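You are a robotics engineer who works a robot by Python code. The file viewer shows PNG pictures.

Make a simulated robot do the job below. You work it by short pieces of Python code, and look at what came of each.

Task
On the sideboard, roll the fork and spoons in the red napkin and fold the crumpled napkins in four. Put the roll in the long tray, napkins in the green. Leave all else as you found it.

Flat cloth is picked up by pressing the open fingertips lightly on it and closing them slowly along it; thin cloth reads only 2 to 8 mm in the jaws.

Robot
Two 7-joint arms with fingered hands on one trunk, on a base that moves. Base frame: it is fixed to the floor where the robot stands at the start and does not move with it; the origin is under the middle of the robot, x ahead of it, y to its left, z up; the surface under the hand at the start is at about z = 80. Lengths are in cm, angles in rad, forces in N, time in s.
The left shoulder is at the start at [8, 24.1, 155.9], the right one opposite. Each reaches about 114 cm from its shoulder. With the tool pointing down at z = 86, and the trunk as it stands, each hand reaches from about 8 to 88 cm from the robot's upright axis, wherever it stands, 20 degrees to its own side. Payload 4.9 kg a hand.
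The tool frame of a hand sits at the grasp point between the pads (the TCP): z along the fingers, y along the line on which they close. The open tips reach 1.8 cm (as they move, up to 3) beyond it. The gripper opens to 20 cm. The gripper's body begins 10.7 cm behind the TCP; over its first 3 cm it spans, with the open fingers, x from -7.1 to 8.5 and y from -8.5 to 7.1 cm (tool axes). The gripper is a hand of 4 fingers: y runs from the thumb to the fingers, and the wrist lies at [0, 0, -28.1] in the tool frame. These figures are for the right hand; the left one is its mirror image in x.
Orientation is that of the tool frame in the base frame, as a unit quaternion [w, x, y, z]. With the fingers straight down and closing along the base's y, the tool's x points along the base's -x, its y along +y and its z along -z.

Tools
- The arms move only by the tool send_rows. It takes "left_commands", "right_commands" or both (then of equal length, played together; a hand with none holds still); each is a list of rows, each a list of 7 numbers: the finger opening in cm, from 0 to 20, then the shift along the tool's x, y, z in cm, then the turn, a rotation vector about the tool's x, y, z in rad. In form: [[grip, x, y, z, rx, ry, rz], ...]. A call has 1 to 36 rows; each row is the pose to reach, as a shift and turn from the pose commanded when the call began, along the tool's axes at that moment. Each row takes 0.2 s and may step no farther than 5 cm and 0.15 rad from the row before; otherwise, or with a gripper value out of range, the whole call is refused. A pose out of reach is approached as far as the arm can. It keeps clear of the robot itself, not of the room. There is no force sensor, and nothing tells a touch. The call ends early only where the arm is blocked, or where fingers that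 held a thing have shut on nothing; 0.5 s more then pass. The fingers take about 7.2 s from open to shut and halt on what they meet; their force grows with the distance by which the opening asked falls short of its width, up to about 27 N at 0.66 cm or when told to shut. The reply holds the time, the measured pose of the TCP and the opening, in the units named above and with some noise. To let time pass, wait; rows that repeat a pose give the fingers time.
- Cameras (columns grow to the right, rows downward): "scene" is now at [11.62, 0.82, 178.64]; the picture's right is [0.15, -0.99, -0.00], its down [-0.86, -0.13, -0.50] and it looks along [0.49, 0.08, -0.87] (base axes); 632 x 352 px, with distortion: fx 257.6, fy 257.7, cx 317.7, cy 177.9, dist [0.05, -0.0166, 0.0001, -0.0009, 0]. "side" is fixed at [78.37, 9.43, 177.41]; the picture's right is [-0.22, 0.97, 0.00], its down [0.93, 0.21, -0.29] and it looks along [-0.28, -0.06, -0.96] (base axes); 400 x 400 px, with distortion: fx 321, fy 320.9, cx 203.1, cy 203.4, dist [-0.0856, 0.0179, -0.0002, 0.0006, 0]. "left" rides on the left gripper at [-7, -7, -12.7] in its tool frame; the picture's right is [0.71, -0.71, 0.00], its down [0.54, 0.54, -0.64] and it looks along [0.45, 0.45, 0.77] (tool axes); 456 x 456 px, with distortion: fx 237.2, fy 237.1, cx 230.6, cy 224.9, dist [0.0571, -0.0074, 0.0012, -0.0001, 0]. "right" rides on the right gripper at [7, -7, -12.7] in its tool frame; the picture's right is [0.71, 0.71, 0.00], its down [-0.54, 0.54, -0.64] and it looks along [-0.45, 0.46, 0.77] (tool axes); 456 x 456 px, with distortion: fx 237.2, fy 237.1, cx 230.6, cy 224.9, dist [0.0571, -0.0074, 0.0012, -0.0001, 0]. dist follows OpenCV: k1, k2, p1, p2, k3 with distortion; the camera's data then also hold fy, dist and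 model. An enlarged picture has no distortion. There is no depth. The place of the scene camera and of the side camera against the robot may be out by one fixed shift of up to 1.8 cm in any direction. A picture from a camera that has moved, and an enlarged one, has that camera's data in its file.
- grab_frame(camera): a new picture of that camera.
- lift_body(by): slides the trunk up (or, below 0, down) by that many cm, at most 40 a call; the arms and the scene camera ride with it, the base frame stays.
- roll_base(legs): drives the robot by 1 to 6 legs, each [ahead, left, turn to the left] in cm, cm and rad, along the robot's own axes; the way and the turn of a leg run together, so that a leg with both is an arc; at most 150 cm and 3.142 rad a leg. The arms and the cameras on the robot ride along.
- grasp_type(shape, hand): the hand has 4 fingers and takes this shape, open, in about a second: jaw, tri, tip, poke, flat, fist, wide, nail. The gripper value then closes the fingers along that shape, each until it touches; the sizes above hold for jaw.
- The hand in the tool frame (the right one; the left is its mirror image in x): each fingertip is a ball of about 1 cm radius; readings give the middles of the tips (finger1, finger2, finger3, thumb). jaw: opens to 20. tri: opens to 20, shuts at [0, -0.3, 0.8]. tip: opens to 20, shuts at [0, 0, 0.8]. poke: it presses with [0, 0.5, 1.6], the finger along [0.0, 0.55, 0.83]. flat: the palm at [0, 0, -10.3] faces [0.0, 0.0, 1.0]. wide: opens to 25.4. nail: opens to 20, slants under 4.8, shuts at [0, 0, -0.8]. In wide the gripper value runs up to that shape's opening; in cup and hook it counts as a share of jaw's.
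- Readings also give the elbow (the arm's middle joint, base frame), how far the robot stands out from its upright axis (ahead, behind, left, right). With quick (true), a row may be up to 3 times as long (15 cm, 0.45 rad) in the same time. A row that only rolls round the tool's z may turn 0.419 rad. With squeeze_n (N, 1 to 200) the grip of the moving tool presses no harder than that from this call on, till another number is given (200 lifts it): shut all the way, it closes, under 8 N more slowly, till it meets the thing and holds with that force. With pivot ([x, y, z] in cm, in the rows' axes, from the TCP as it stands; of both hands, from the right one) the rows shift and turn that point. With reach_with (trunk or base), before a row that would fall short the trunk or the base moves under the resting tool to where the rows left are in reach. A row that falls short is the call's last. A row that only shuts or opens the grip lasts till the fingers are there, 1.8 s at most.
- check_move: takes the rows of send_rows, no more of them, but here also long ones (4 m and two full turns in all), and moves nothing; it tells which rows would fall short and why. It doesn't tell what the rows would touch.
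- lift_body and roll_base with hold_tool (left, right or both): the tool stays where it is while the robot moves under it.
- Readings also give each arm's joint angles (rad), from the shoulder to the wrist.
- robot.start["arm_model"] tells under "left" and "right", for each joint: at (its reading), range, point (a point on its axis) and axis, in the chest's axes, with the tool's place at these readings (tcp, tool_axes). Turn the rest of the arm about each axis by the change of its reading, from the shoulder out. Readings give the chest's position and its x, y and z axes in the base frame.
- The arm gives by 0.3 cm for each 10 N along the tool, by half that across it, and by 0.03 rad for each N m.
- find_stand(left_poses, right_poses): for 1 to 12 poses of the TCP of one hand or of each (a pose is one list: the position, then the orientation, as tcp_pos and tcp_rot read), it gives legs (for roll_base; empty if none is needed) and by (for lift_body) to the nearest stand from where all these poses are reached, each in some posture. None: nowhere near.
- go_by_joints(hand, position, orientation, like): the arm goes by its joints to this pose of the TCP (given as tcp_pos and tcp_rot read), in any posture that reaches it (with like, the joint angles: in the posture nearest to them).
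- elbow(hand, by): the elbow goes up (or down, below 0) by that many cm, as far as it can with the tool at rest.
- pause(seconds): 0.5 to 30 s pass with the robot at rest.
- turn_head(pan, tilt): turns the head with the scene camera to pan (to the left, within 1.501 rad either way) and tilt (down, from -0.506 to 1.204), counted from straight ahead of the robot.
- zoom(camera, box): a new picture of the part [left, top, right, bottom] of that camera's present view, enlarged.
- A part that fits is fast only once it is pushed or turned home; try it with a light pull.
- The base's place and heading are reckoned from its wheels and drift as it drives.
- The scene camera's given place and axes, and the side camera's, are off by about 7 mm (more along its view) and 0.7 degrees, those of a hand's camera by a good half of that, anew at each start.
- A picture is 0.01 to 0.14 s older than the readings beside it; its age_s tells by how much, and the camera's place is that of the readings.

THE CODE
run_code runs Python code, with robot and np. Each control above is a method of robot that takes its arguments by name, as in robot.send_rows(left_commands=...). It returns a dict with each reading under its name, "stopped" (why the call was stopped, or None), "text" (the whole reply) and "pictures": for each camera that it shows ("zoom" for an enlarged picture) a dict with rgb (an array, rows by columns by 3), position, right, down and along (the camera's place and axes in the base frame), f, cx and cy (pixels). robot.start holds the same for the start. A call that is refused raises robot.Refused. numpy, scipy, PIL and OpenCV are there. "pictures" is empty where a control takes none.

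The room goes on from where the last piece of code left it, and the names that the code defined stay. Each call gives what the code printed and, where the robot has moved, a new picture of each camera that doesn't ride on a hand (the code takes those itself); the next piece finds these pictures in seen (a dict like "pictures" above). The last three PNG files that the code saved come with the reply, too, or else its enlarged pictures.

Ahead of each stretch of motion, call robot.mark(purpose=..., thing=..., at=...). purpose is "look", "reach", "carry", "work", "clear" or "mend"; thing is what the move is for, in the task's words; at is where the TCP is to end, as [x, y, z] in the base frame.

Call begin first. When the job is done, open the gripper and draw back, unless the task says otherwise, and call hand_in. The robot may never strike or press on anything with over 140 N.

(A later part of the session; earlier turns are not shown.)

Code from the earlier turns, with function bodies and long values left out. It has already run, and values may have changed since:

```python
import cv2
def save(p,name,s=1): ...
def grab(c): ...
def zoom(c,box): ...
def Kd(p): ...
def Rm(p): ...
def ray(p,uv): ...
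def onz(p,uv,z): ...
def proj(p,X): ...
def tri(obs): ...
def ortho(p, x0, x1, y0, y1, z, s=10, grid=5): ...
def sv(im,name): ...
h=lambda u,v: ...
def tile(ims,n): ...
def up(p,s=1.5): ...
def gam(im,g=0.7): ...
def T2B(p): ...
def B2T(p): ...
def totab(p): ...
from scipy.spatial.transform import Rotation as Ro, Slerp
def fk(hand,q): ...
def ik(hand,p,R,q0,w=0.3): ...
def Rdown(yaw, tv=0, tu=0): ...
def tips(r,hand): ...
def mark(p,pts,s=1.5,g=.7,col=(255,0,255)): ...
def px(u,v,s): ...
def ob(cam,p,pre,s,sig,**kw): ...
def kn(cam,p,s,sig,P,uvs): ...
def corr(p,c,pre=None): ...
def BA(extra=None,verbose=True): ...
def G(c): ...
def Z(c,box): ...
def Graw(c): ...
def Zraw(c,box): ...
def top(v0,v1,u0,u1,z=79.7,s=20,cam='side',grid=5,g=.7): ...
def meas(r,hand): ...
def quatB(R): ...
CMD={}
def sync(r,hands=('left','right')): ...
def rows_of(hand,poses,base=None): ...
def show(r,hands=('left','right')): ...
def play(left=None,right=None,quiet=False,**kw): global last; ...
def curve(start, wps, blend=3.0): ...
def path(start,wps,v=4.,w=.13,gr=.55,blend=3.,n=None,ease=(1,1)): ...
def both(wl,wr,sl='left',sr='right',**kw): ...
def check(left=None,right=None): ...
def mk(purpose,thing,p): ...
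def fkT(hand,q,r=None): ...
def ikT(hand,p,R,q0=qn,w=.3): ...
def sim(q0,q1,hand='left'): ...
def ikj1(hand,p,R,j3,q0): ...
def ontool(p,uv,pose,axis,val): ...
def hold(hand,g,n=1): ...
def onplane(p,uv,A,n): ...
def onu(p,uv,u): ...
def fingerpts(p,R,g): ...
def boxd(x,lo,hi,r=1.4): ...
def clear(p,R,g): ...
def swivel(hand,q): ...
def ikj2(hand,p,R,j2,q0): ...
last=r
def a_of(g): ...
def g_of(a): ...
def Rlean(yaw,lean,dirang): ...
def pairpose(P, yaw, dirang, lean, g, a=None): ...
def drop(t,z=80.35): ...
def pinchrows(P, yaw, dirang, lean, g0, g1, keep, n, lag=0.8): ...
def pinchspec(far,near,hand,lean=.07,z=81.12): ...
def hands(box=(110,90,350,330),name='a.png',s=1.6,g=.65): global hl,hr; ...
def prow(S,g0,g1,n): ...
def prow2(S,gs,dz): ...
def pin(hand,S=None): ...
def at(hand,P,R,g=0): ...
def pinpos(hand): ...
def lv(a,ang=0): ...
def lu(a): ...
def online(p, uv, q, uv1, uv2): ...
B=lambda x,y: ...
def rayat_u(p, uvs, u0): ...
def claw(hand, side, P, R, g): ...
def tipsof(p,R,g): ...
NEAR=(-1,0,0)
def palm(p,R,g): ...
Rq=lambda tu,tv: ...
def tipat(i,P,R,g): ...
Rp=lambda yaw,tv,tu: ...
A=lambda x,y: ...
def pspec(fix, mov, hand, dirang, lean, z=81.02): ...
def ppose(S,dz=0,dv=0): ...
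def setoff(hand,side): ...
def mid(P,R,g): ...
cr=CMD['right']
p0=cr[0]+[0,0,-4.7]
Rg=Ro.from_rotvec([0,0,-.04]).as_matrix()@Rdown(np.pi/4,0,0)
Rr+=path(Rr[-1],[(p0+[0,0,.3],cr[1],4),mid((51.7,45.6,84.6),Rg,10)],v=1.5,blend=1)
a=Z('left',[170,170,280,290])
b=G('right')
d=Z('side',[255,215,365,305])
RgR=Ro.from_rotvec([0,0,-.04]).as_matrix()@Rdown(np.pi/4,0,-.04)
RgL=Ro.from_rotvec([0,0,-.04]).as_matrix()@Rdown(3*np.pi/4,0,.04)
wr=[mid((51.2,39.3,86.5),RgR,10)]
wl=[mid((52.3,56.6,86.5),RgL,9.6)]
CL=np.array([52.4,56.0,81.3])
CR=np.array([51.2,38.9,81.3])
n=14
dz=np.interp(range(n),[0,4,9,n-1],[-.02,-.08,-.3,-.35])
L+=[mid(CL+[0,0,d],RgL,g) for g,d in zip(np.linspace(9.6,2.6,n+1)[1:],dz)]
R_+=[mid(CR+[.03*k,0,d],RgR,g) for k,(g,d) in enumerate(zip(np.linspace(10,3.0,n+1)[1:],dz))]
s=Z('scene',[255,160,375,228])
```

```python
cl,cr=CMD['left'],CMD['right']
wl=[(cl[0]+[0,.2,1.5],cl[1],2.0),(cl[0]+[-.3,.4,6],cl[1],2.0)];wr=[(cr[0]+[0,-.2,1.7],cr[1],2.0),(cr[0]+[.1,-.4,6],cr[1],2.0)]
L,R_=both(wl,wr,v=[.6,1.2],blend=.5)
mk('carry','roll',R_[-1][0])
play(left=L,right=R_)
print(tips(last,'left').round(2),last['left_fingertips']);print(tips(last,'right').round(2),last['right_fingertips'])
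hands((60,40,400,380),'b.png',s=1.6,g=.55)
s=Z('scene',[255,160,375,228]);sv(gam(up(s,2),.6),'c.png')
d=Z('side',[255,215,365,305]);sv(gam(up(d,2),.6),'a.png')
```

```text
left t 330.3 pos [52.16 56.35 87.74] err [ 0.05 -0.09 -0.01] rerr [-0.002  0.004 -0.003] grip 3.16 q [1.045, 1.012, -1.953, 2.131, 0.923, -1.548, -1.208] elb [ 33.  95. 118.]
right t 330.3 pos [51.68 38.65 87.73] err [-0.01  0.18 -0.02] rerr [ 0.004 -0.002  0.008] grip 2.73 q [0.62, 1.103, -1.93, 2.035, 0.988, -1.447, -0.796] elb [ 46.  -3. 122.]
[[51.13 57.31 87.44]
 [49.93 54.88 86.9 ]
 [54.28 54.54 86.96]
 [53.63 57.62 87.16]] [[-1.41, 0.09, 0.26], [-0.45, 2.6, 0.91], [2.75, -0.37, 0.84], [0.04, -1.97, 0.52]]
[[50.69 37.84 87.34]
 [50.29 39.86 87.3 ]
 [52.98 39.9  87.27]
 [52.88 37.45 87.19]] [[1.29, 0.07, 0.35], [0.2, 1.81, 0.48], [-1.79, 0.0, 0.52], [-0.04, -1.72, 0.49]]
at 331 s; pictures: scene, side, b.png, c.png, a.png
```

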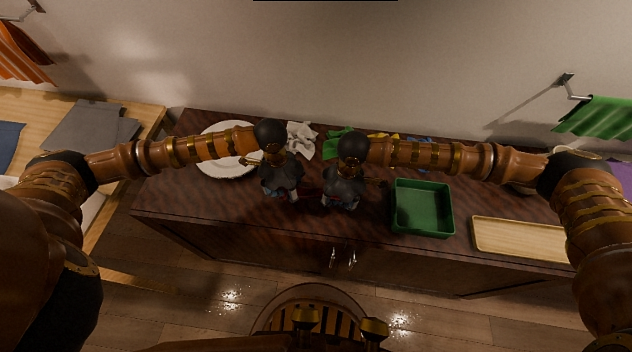

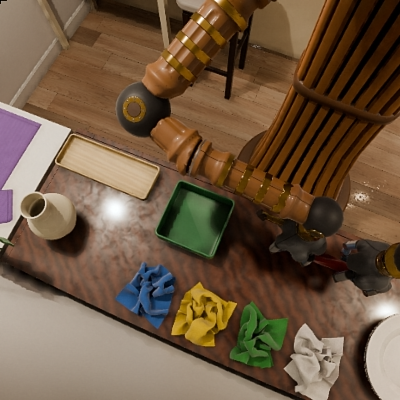

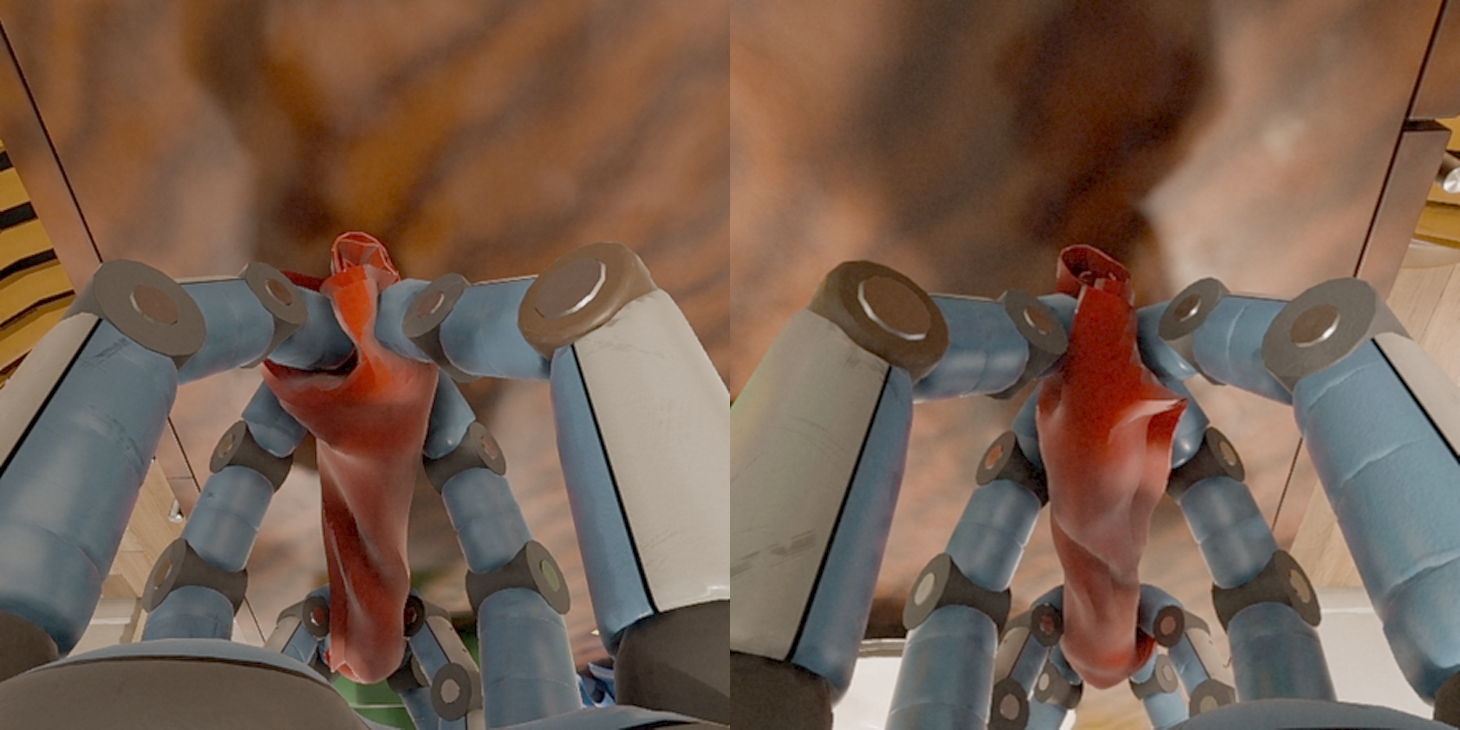

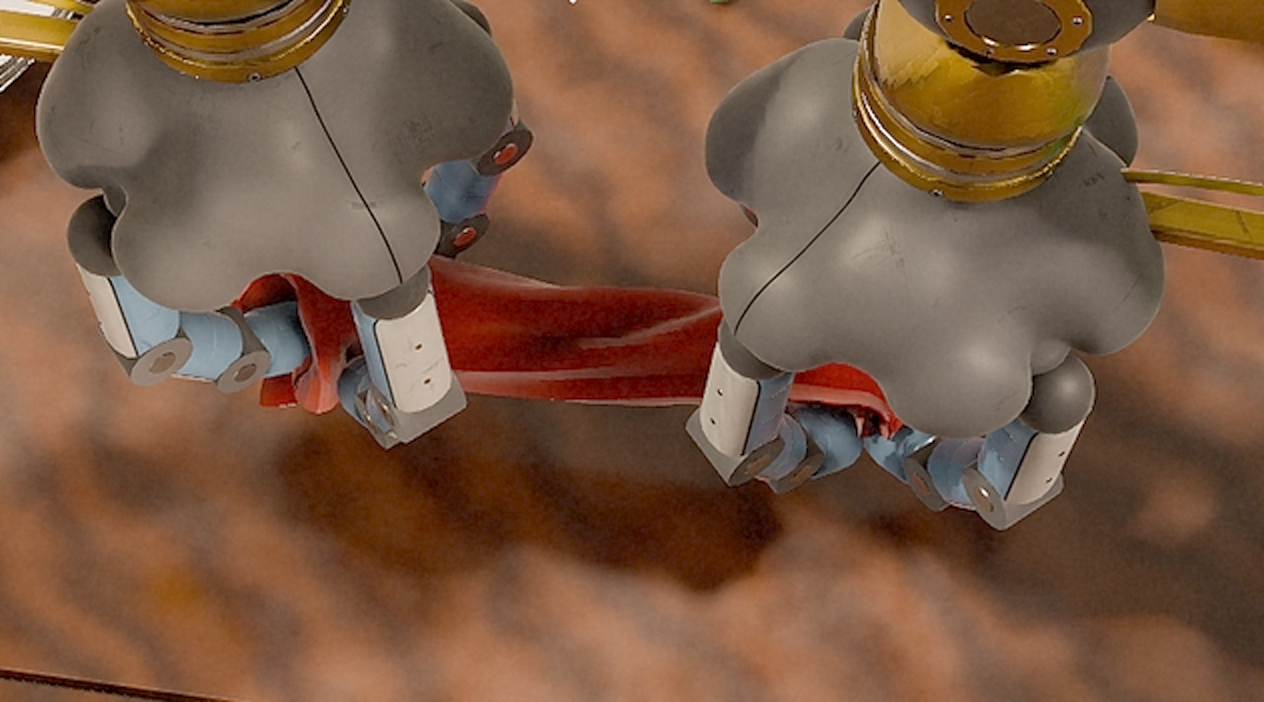

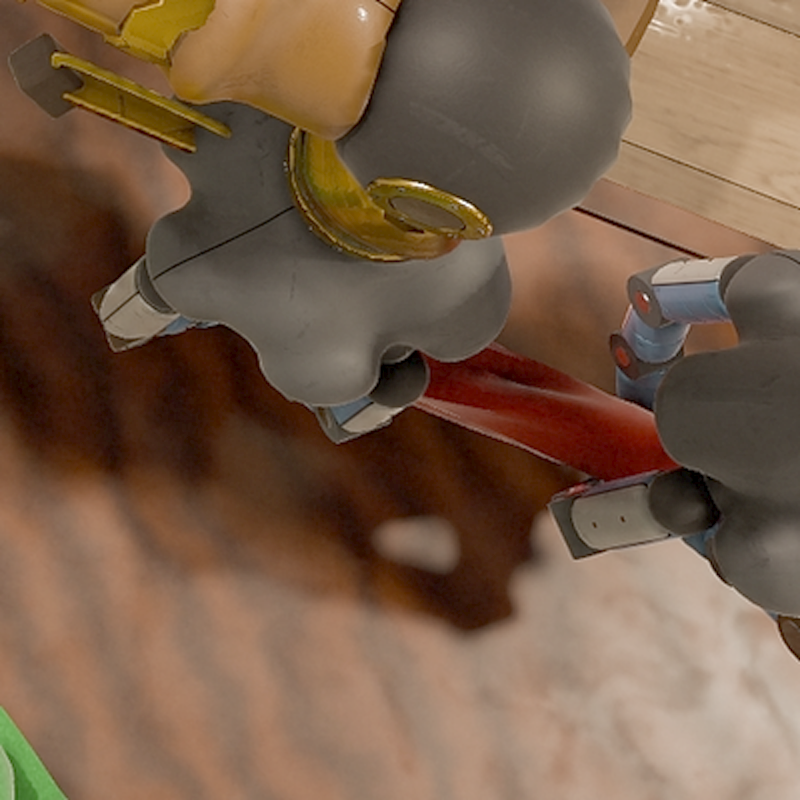

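```python
cl,cr=CMD['left'],CMD['right']
check(left=path('left',[(cl[0]+[0,-10,5.5],cl[1],2),(cl[0]+[-2,-36,5.5],cl[1],2),(cl[0]+[-3,-36,-5],cl[1],2)]),right=path('right',[(cr[0]+[0,-10,5.5],cr[1],2),(cr[0]+[-2,-36,5.5],cr[1],2),(cr[0]+[-3,-36,-5],cr[1],2)]))
```

```text
every row is in reach
left fingertips at the last pose, as now bent (base frame): [[51.2, 13.1, 82.4], [49.6, 10.8, 81.9], [53.8, 9.8, 82.0], [53.6, 13.0, 82.1]]
right fingertips at the last pose, as now bent (base frame): [[47.5, -6.4, 82.4], [47.5, -4.4, 82.3], [50.1, -4.8, 82.2], [49.6, -7.2, 82.2]]
at 331 s; pictures: scene, side
```

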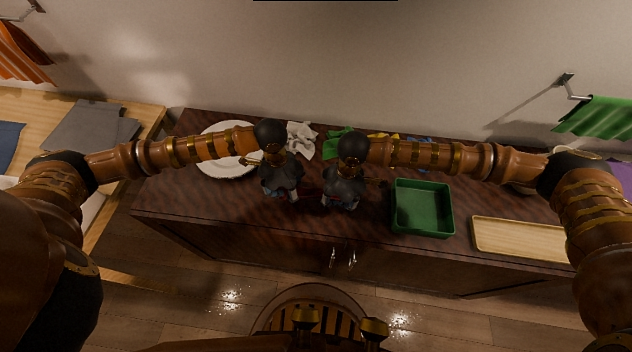

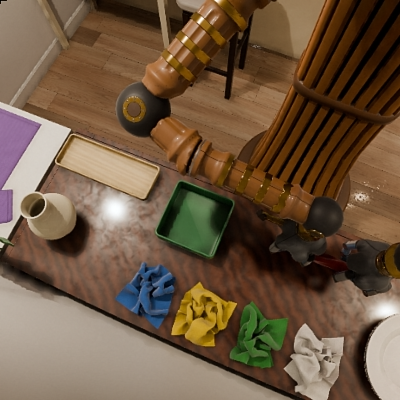

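```python
cl,cr=CMD['left'],CMD['right']
mk('carry','roll',[48.9,-32,82.5])
L,R_=both([(cl[0]+[0,-3,4],cl[1],2),(cl[0]+[-1,-13,5.5],cl[1],2)],[(cr[0]+[0,-3,4],cr[1],2),(cr[0]+[-1,-13,5.5],cr[1],2)],v=2.2,blend=3)
play(left=L,right=R_,quiet=True)
last=robot.roll_base(legs=[[0,-35,0]]);print(last['text'])
sync(last)
cl,cr=CMD['left'],CMD['right'];print(cl[0],cr[0])
du=-23.15-(cl[0][1]+cr[0][1])/2
L,R_=both([(cl[0]+[0,du+3,0],cl[1],2),(cl[0]+[0,du,-3.5],cl[1],2)],[(cr[0]+[0,du+3,0],cr[1],2),(cr[0]+[0,du,-3.5],cr[1],2)],v=2.5,blend=3)
print(min(clear(*q)[0] for q in L),min(clear(*q)[0] for q in R_))
play(left=L,right=R_)
hl,hr=G('left'),G('right')
sv(np.hstack([gam(up(hl,1.6),.6),gam(up(hr,1.6),.6)]),'b.png')
sv(top(36,62,-45,0,z=82.8,s=24),'a.png');sv(top(36,62,-45,0,z=82.8,s=24,cam='scene'),'c.png')
```

```text
time_s: 336.5
left_tcp_pos: [51.99, -0.07, 93.2]
left_tcp_rot: [0.021, 0.879, -0.477, 0.004]
left_grip_width: 3.12
left_shape: jaw
left_fingertips: [[-1.41, 0.09, 0.26], [-0.45, 2.6, 0.91], [2.61, -0.45, 0.77], [-0.08, -1.82, 0.5]]
left_joint angles: [0.702, 0.958, -1.759, 2.129, 0.963, -1.707, -0.965]
left_elbow: [49.7, 42.2, 116.6]
right_tcp_pos: [48.62, -17.45, 93.26]
right_tcp_rot: [0.011, -0.288, 0.958, 0.019]
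right_grip_width: 2.73
right_shape: jaw
right_fingertips: [[1.29, 0.07, 0.35], [0.2, 1.81, 0.48], [-1.79, 0.0, 0.52], [-0.04, -1.72, 0.49]]
right_joint angles: [0.939, 1.248, -1.97, 2.244, 1.072, -1.435, -0.927]
right_elbow: [30.6, -56.0, 127.2]
trunk travel left (down, up): [-44.7, 39.3]
robot x, y, heading: [4.55, 5.0, -0.173]
stands out: [55.0, 30.0, 52.0, 63.0]
chest position: [5.19, 4.89, 142.92]
chest axes: [[0.9859, -0.1672, -0.004], [0.1672, 0.9859, -0.0009], [0.0041, 0.0002, 1.0]]
head pan, tilt: [0.148, 1.045]
[51.26109597  8.67554264 93.2       ] [50.86236512 -9.02367524 93.26      ]
5.23 10.15
left t 339.8 pos [ 51.19 -14.56  89.61] err [-0.07 -0.26 -0.09] rerr [ 0.006 -0.    -0.003] grip 3.04 q [0.072, 0.923, -1.532, 1.691, 0.934, -1.634, -0.826] elb [ 48.  28. 116.]
right t 339.8 pos [ 50.86 -32.05  89.7 ] err [-0.01 -0.05 -0.06] rerr [ 0.005 -0.     0.001] grip 2.73 q [1.386, 1.391, -2.101, 2.152, 1.134, -1.208, -1.44] elb [ 23. -61. 133.]
at 340 s; pictures: scene, side, b.png, a.png, c.png
```

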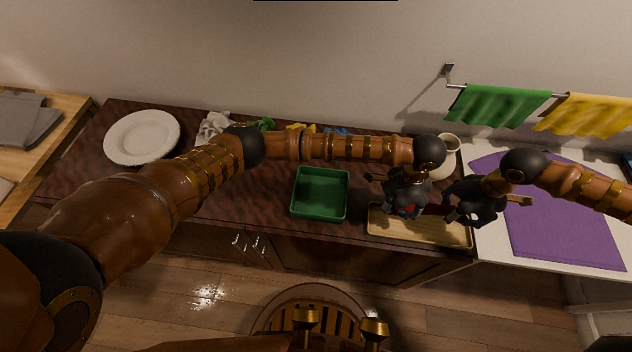

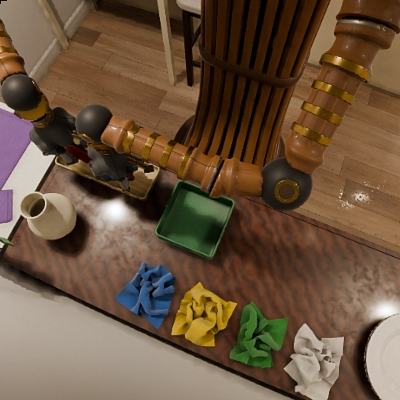

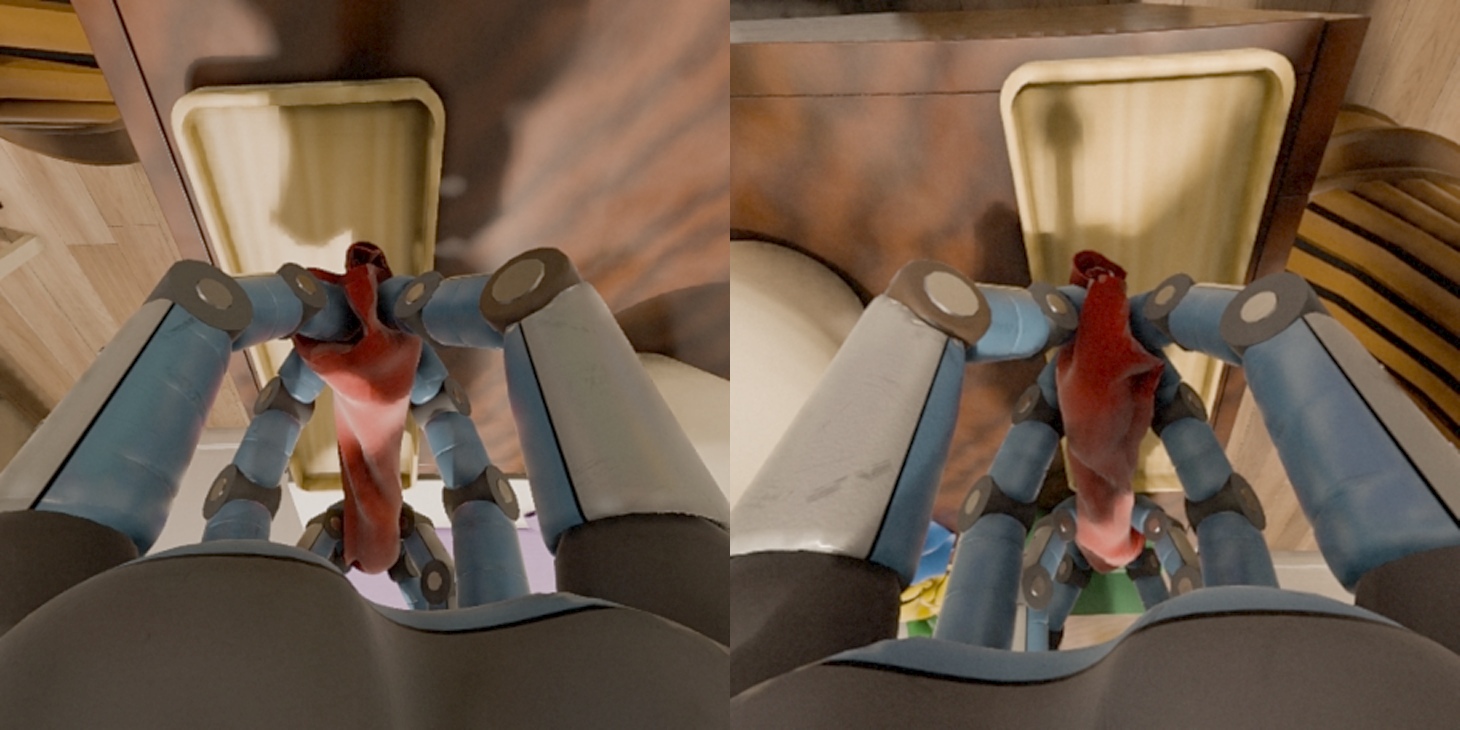

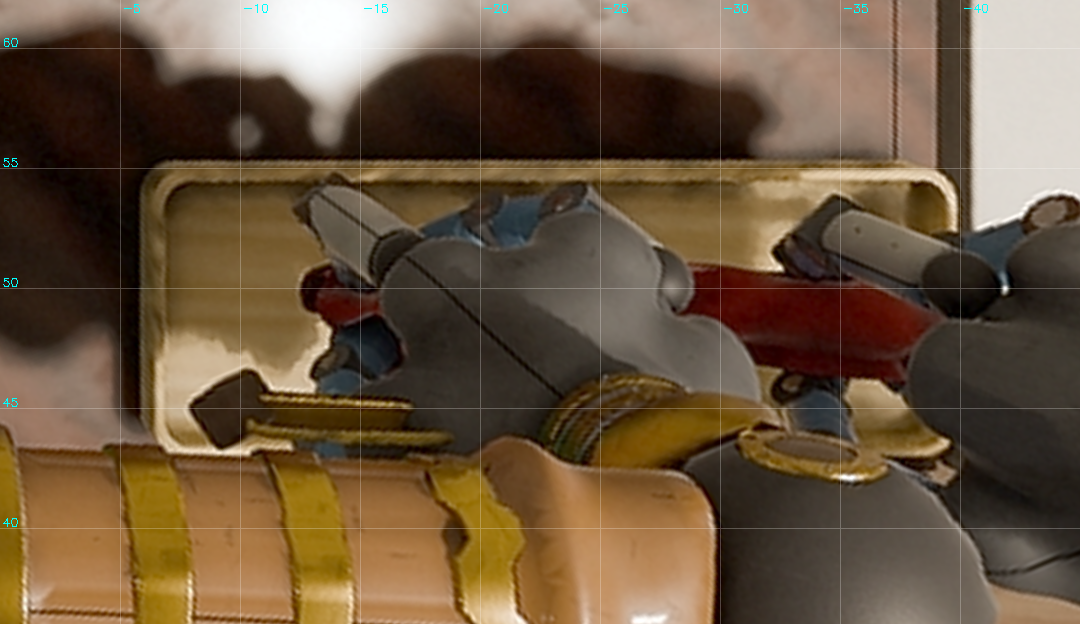

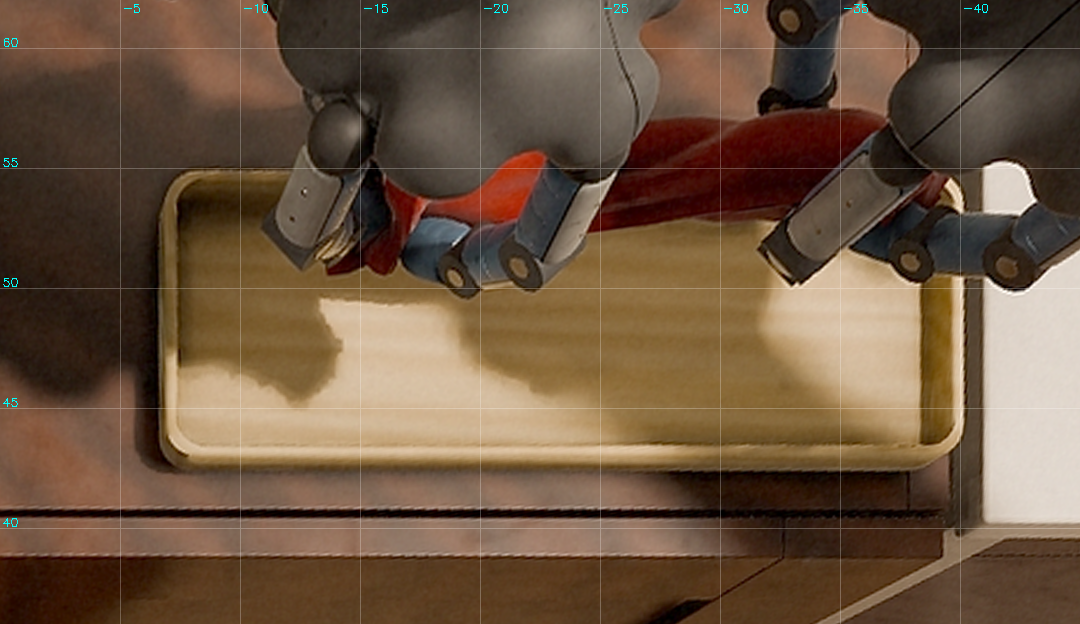

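```python
def rimclear(p,R,g,v0=43.1,v1=54.6,u0=-39.7,u1=-6.8,zt=82.8):
    m=99
    for x,r in fingerpts(p,R,g):
        dv=min(abs(x[0]-v0),abs(x[0]-v1)) ;du_=min(abs(x[1]-u0),abs(x[1]-u1))
        dz=max(0,x[2]-zt)
        dvv=np.hypot(dv,max(0,u0-x[1],x[1]-u1));duu=np.hypot(du_,max(0,v0-x[0],x[0]-v1))
        m=min(m,np.hypot(max(0,min(dvv,duu)-.3),dz)-r)
    return round(m,2)
cl,cr=CMD['left'],CMD['right']
RL1=lv(-.42)@Ro.from_rotvec([0,0,.04]).as_matrix()@cl[1];RR1=lv(-.42)@Ro.from_rotvec([0,0,.04]).as_matrix()@cr[1]
ul,ur=cl[0][1]-.1,cr[0][1]
wl=[mid((51.2,ul,85.0),lv(-.3)@cl[1],2),mid((50.4,ul,83.1),RL1,2),mid((49.7,ul,82.45),RL1,2)]
wr=[mid((51.0,ur,84.7),lv(-.3)@cr[1],2),mid((50.3,ur,82.7),RR1,2),mid((49.6,ur,81.9),RR1,2)]
for h_,w in(('left',wl),('right',wr)):
    print((w[-1][0]+np.array(last[h_+'_fingertips'])@w[-1][1].T).round(2).tolist(),[rimclear(x[0],x[1],3.4) for x in w])
L,R_=both(wl,wr,v=[1.5,.8,.5],blend=1)
check(left=L,right=R_)
mk('carry','roll',R_[-1][0])
play(left=L,right=R_)
print(tips(last,'left').round(2));print(tips(last,'right').round(2))
hands((60,40,400,380),'b.png',s=1.6,g=.55)
sv(top(36,62,-45,0,z=82,s=24,cam='scene'),'c.png')
```

```text
[[48.53, -13.44, 82.48], [47.61, -15.82, 81.48], [51.64, -15.93, 83.41], [50.73, -13.05, 83.17]] [np.float64(1.95), np.float64(1.03), np.float64(0.08)]
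[[48.56, -32.89, 81.89], [48.14, -30.89, 81.65], [50.61, -30.74, 82.72], [50.68, -33.26, 82.57]] [np.float64(1.81), np.float64(0.67), np.float64(-0.39)]
every row is in reach
left fingertips at the last pose, as now bent (base frame): [[45.6, -21.4, 82.4], [44.3, -23.7, 81.5], [48.2, -24.4, 83.3], [47.9, -21.4, 83.2]]
right fingertips at the last pose, as now bent (base frame): [[42.3, -40.6, 81.9], [42.3, -38.5, 81.6], [44.8, -38.8, 82.6], [44.4, -41.3, 82.6]]
left t 342.2 pos [ 49.36 -14.64  83.2 ] err [-0.01 -0.27  0.02] rerr [ 0.004  0.005 -0.001] grip 2.96 q [0.049, 0.866, -1.799, 1.78, 0.426, -1.602, -0.538] elb [ 45.  27. 113.]
right t 342.2 pos [ 49.28 -32.09  82.63] err [ 0.01 -0.05  0.  ] rerr [ 0.008 -0.002  0.005] grip 2.73 q [1.682, 1.223, -2.379, 2.227, 0.41, -0.93, -1.368] elb [ 10. -60. 125.]
[[ 48.73 -13.62  82.59]
 [ 47.69 -16.1   81.63]
 [ 51.54 -16.21  83.31]
 [ 50.72 -13.32  83.19]]
[[ 48.57 -32.94  81.88]
 [ 48.24 -31.03  81.63]
 [ 50.62 -30.99  82.69]
 [ 50.69 -33.31  82.57]]
at 343 s; pictures: scene, side, b.png, c.png
```

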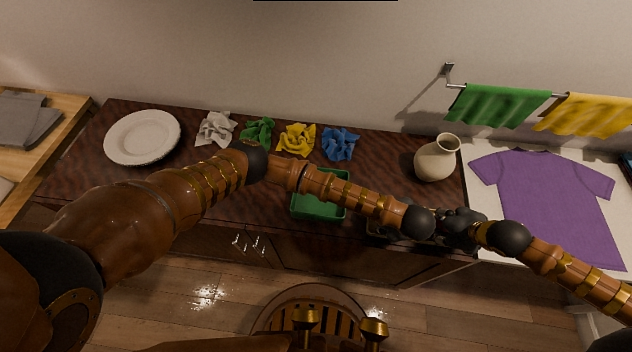

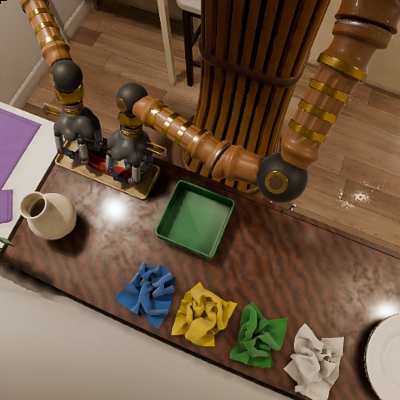

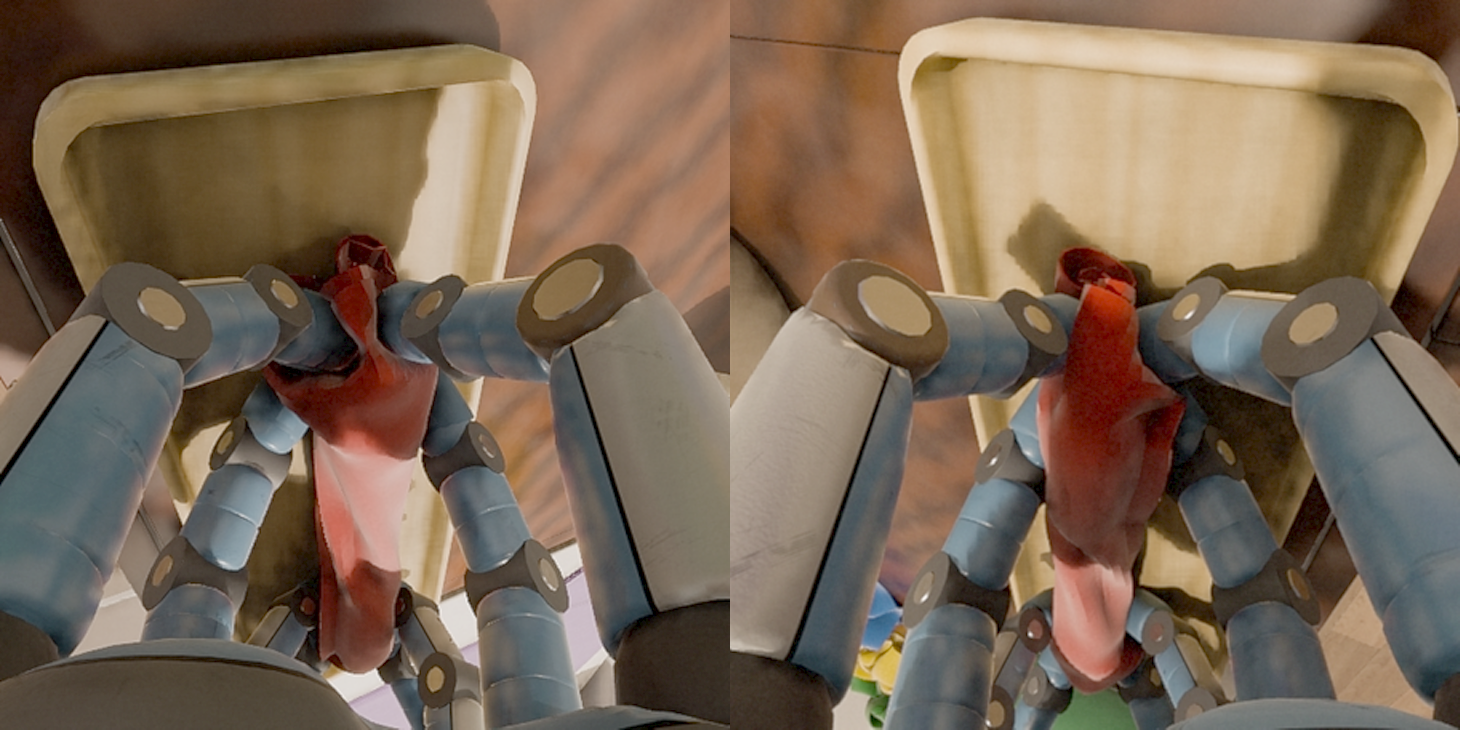

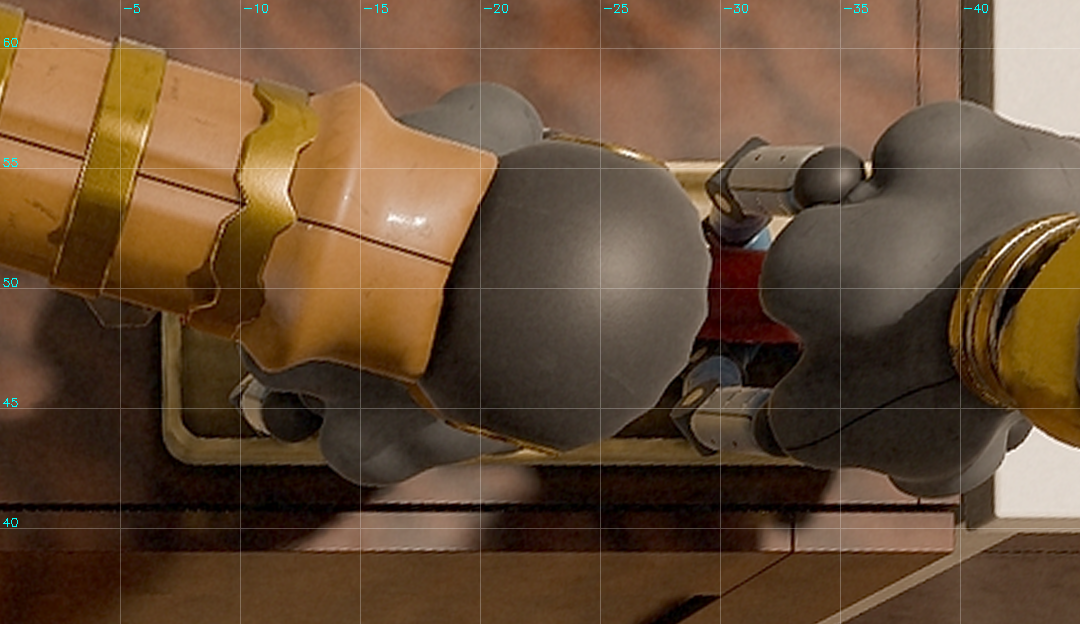

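```python
cl,cr=CMD['left'],CMD['right']
def rel(c,u):
    R0=c[1];R1=lv(.12)@R0
    return [claw(0,NEAR,(48.5,u,82.1),R0,4.2),claw(0,NEAR,(47.8,u,82.7),R1,6.5),claw(0,NEAR,(46.6,u,84.2),R1,8.6),claw(0,NEAR,(45.5,u,93),lv(.35)@R0,8.6)]
wl=rel(cl,ul);wr=rel(cr,ur)
wl[0]=claw(0,NEAR,(48.1,ul,82.2),cl[1],4.6)
wl[-1]=(wl[-1][0]+[0,6,1],wl[-1][1],8)
L,R_=both(wl,wr,v=[.6,.6,.8,2.5],blend=1,gr=.5)
print([rimclear(*q) for q in L]);print([rimclear(*q) for q in R_])
mk('clear','roll',R_[-1][0])
play(left=L,right=R_)
hands((60,20,400,360),'b.png',s=1.6,g=.55)
sv(top(36,62,-45,0,z=82,s=24,cam='scene'),'c.png');sv(top(36,62,-45,0,z=82,s=24),'a.png')
```

```text
[np.float64(0.45), np.float64(0.48), np.float64(0.52), np.float64(0.56), np.float64(0.61), np.float64(0.65), np.float64(0.76), np.float64(0.92), np.float64(0.81), np.float64(0.75), np.float64(0.99), np.float64(1.19), np.float64(1.27), np.float64(1.42), np.float64(2.46), np.float64(3.78), np.float64(5.71), np.float64(7.96), np.float64(9.66), np.float64(10.18)]
[np.float64(-0.04), np.float64(0.1), np.float64(0.29), np.float64(0.48), np.float64(0.68), np.float64(0.84), np.float64(0.91), np.float64(0.82), np.float64(0.76), np.float64(0.74), np.float64(0.78), np.float64(1.14), np.float64(1.22), np.float64(1.31), np.float64(1.48), np.float64(2.81), np.float64(4.91), np.float64(7.11), np.float64(8.72), np.float64(9.26)]
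left t 347.9 pos [49.13 -8.4  95.  ] err [-0.05 -0.03 -0.04] rerr [-0.    -0.003 -0.001] grip 8.03 q [0.234, 0.934, -1.587, 1.972, 0.89, -1.758, -0.702] elb [ 48.  34. 116.]
right t 347.9 pos [ 49.17 -32.03  94.03] err [-0.01 -0.02 -0.03] rerr [ 0.002  0.    -0.003] grip 8.54 q [1.445, 1.477, -2.093, 2.288, 1.103, -1.175, -1.408] elb [ 21. -62. 137.]
at 348 s; pictures: scene, side, b.png, c.png, a.png
```

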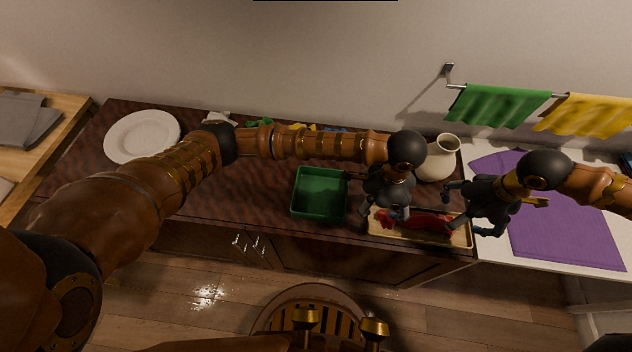

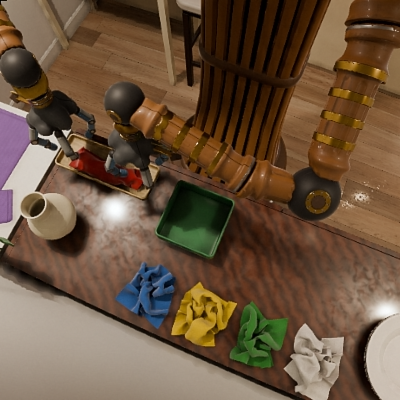

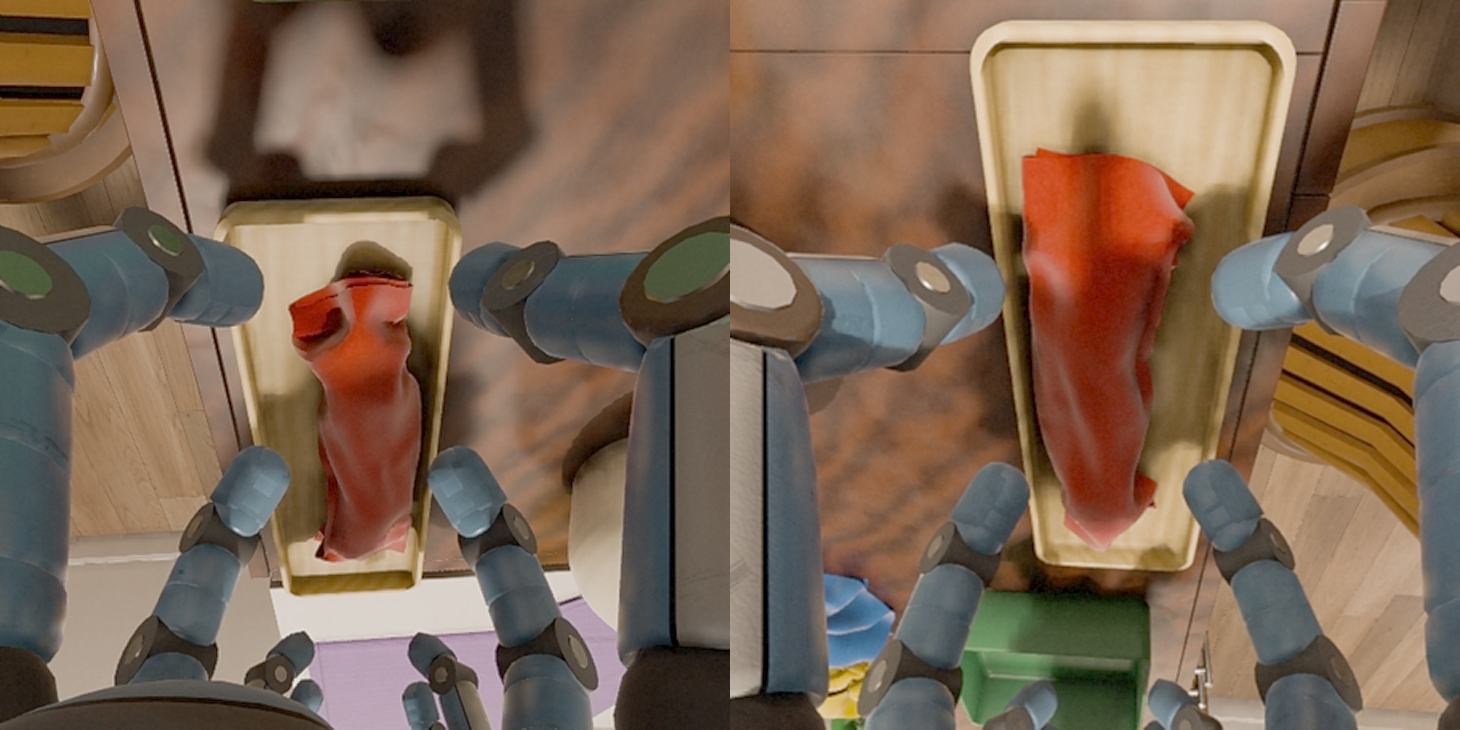

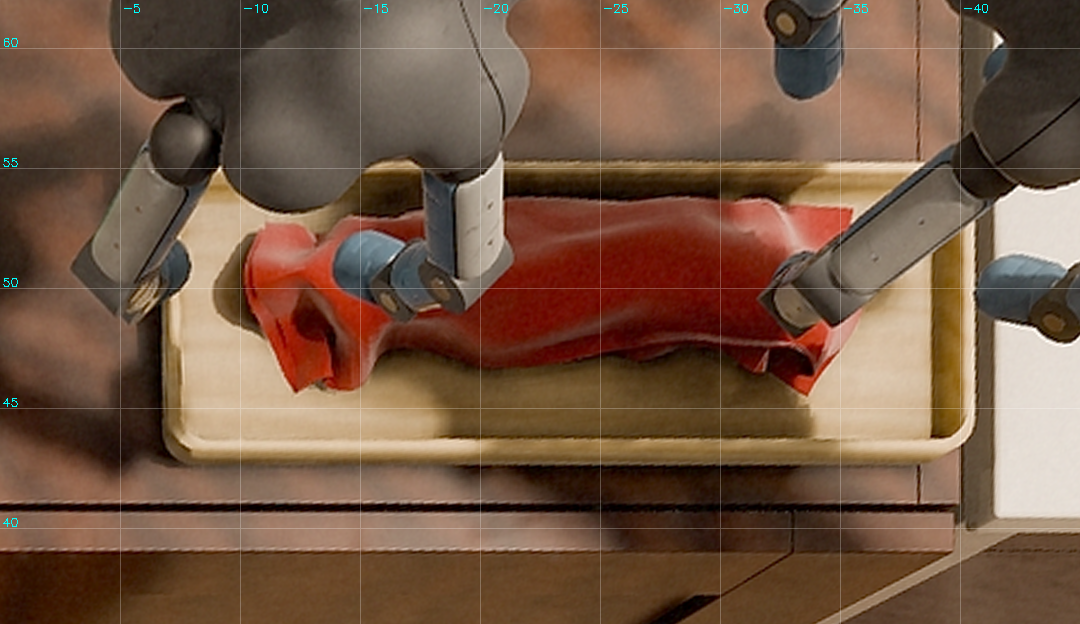

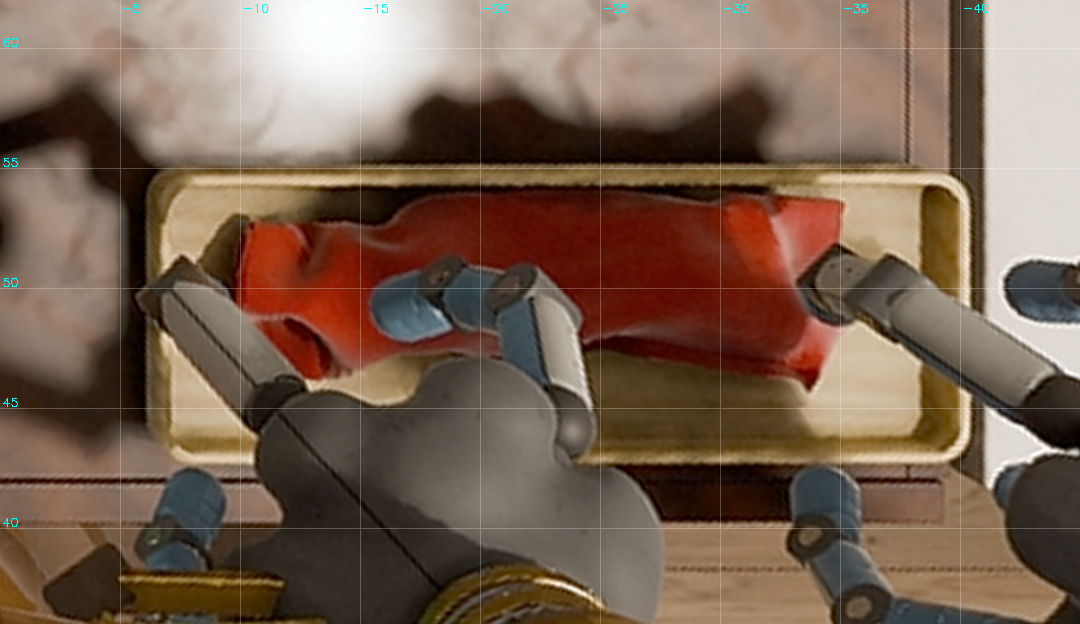

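```python
a=Z('left',[175,120,275,220]);b=Z('right',[180,75,290,185])
sv(np.hstack([gam(up(a,1.6),.55),gam(up(b,1.6),.55)]),'a.png')
sv(top(66,92,-5,33,z=80.3,s=32),'b.png');sv(top(66,92,31,69,z=80.3,s=32),'c.png')
```

```text
at 348 s; pictures: a.png, b.png, c.png
```

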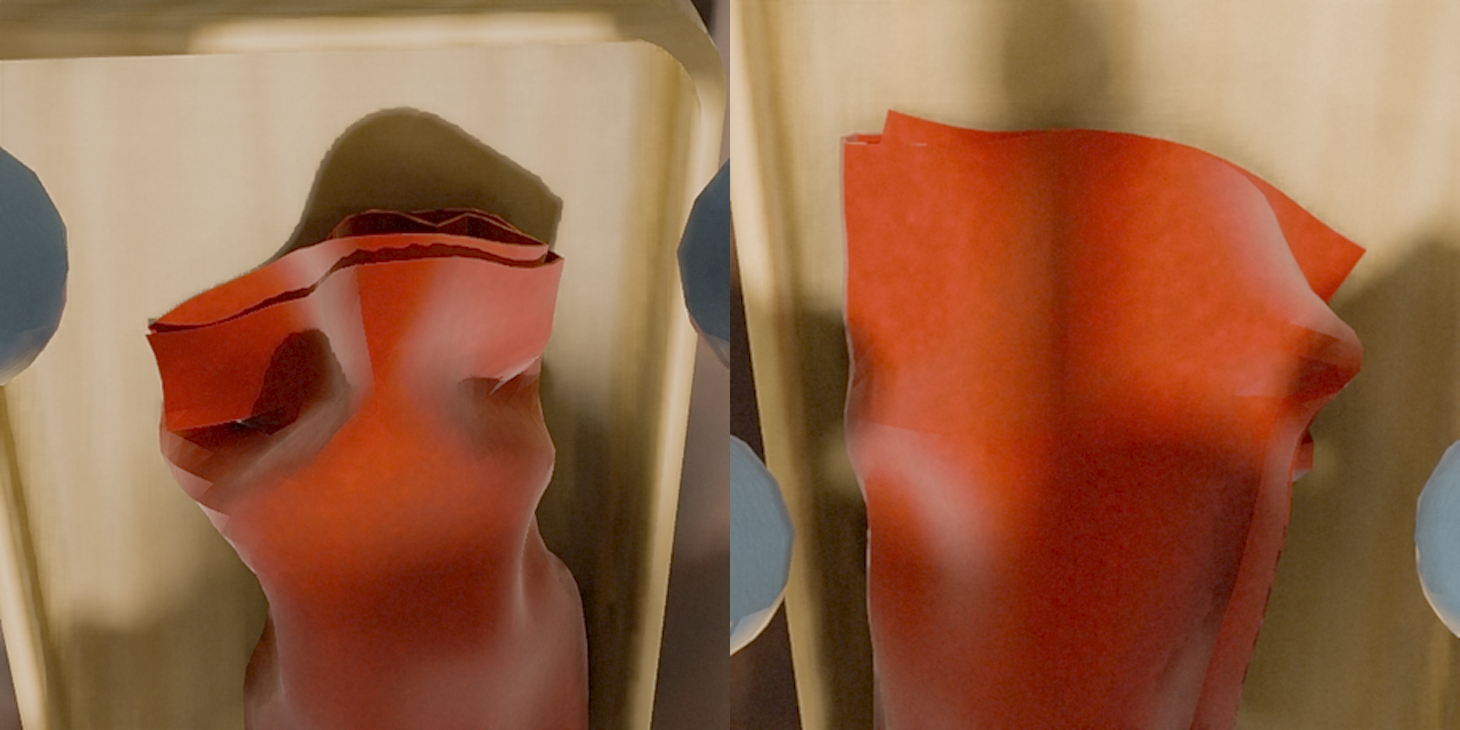

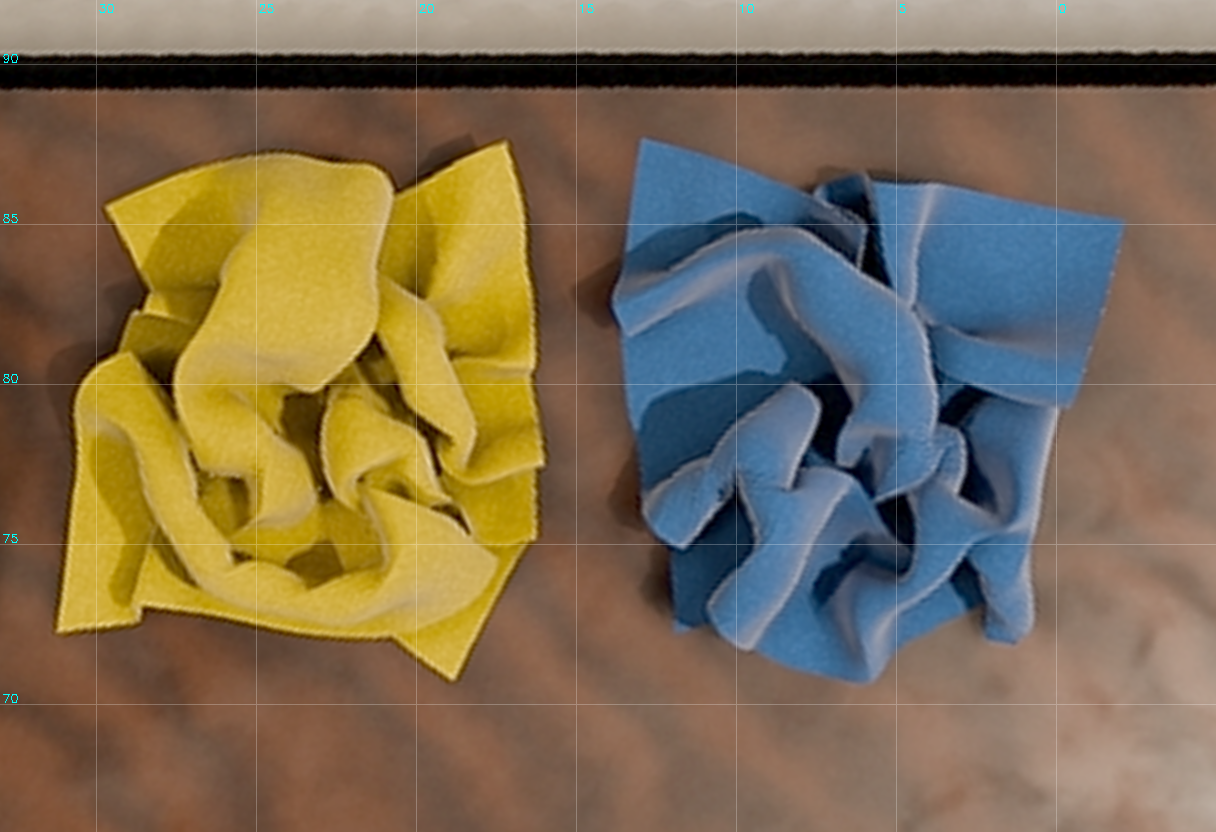

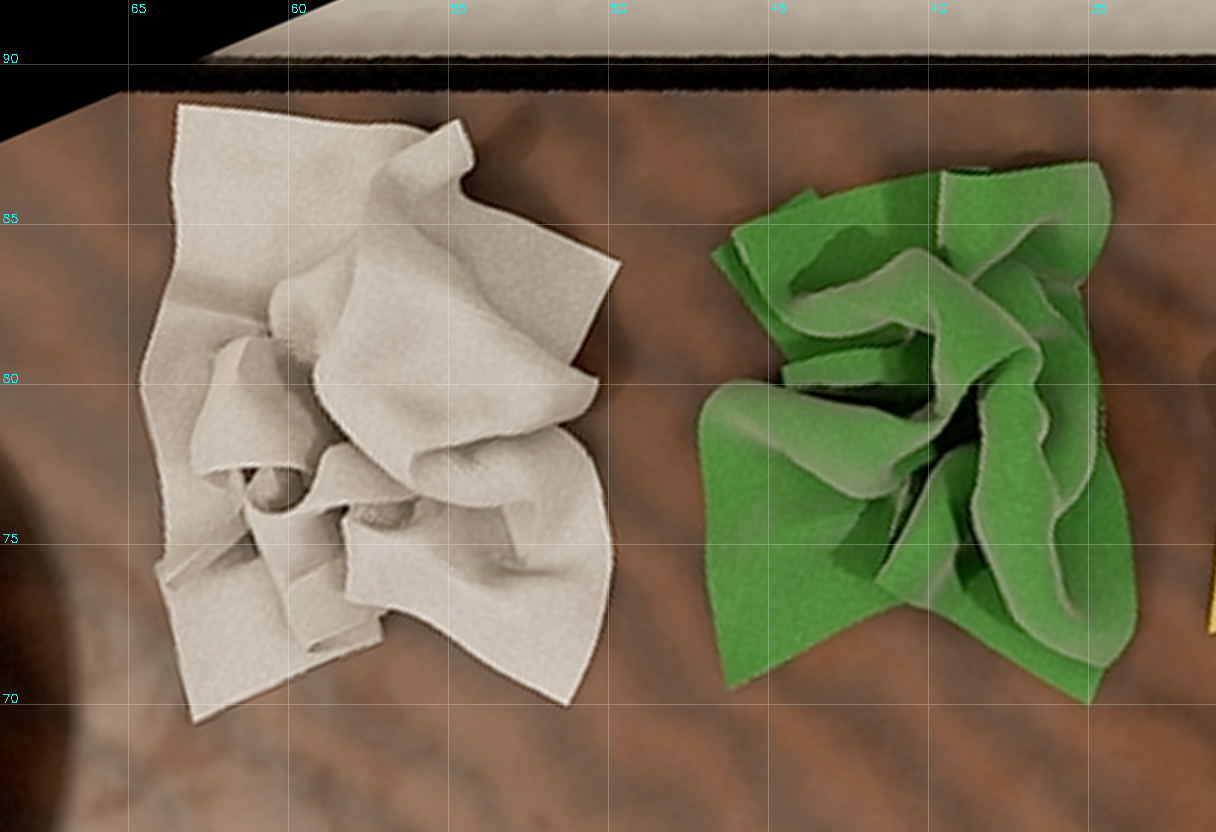

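```python
mk('reach','white napkin',[68.8,59.2,82])
last=robot.roll_base(legs=[[0,30,0.004]]);sync(last)
print([l for l in last['text'].split('\n') if 'heading' in l],CMD['left'][0],CMD['right'][0])
def cspec(hand,corner,toward,inside,span=5.,lean=.12,z=80.98,e0=.7,n0=.8,side=1):
    c=np.array(corner,float);e=np.array(toward,float)-c;e/=np.linalg.norm(e)
    n=np.array([-e[1],e[0]]);n*=np.sign(n@(np.array(inside,float)-c))
    mov=c+e0*e+n0*n;fix=mov+span*e
    return pspec(fix,mov,hand,np.arctan2(side*n[1],side*n[0]),lean,z)
SL=cspec('left',(69.4,62.9),(71.9,57.1),(78,57))
print(SL)
hov=ppose(SL,5.5,-1)
wr=[(np.array([52,20,95.]),Rdown(np.pi/4),7),(np.array([62,38,91.]),Rdown(np.pi/4-.3),5.2)]
wl=[(np.array([56,45,94.]),Rdown(3*np.pi/4+.2),6),hov]
L,R_=both(wl,wr,v=4,blend=6)
check(left=L,right=R_)
play(left=L,right=R_)
hl=G('left');hr=G('right')
sv(np.hstack([mark(hl,[[69.4,62.9,80.2],[70,51.3,80.2],[70.55,46.2,80.2]],1.6),mark(hr,[[70,35,80.2],[70,51.3,80.2],[70.55,46.2,80.2]],1.6)]),'a.png')
```

```text
['robot x, y, heading: [9.4, 34.48, -0.154]'] [49.17801032 22.37027719 94.97      ] [49.34463622 -1.25832277 94.07      ]
{'P': array([71.40131318, 60.2780264 , 80.98      ]), 'yaw': np.float64(2.763165275561117), 'dirang': np.float64(0.4069707853687723), 'lean': 0.12, 'g': np.float64(5.071067811865477), 'keep': array([ 0.39582935, -0.91832409,  0.        ])}
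every row is in reach
left fingertips at the last pose, as now bent (base frame): [[72.8, 49.5, 87.2], [74.6, 42.7, 87.2], [81.3, 44.3, 86.4], [79.7, 51.1, 86.3]]
right fingertips at the last pose, as now bent (base frame): [[62.5, 25.2, 90.2], [65.9, 31.8, 90.1], [72.4, 28.5, 90.2], [69.2, 21.8, 90.2]]
left t 354.2 pos [68.21 59.22 87.57] err [ 0.   -0.12 -0.  ] rerr [-0.005  0.002  0.004] grip 5.11 q [0.876, 0.983, -1.602, 1.62, 1.094, -1.616, -1.197] elb [ 38.  86. 118.]
right t 354.2 pos [62.05 37.85 90.99] err [ 0.05 -0.15 -0.01] rerr [0.001 0.004 0.005] grip 5.23 q [0.449, 1.164, -1.751, 1.772, 1.134, -1.487, -0.674] elb [ 50.  -2. 124.]
at 354 s; pictures: scene, side, a.png
```

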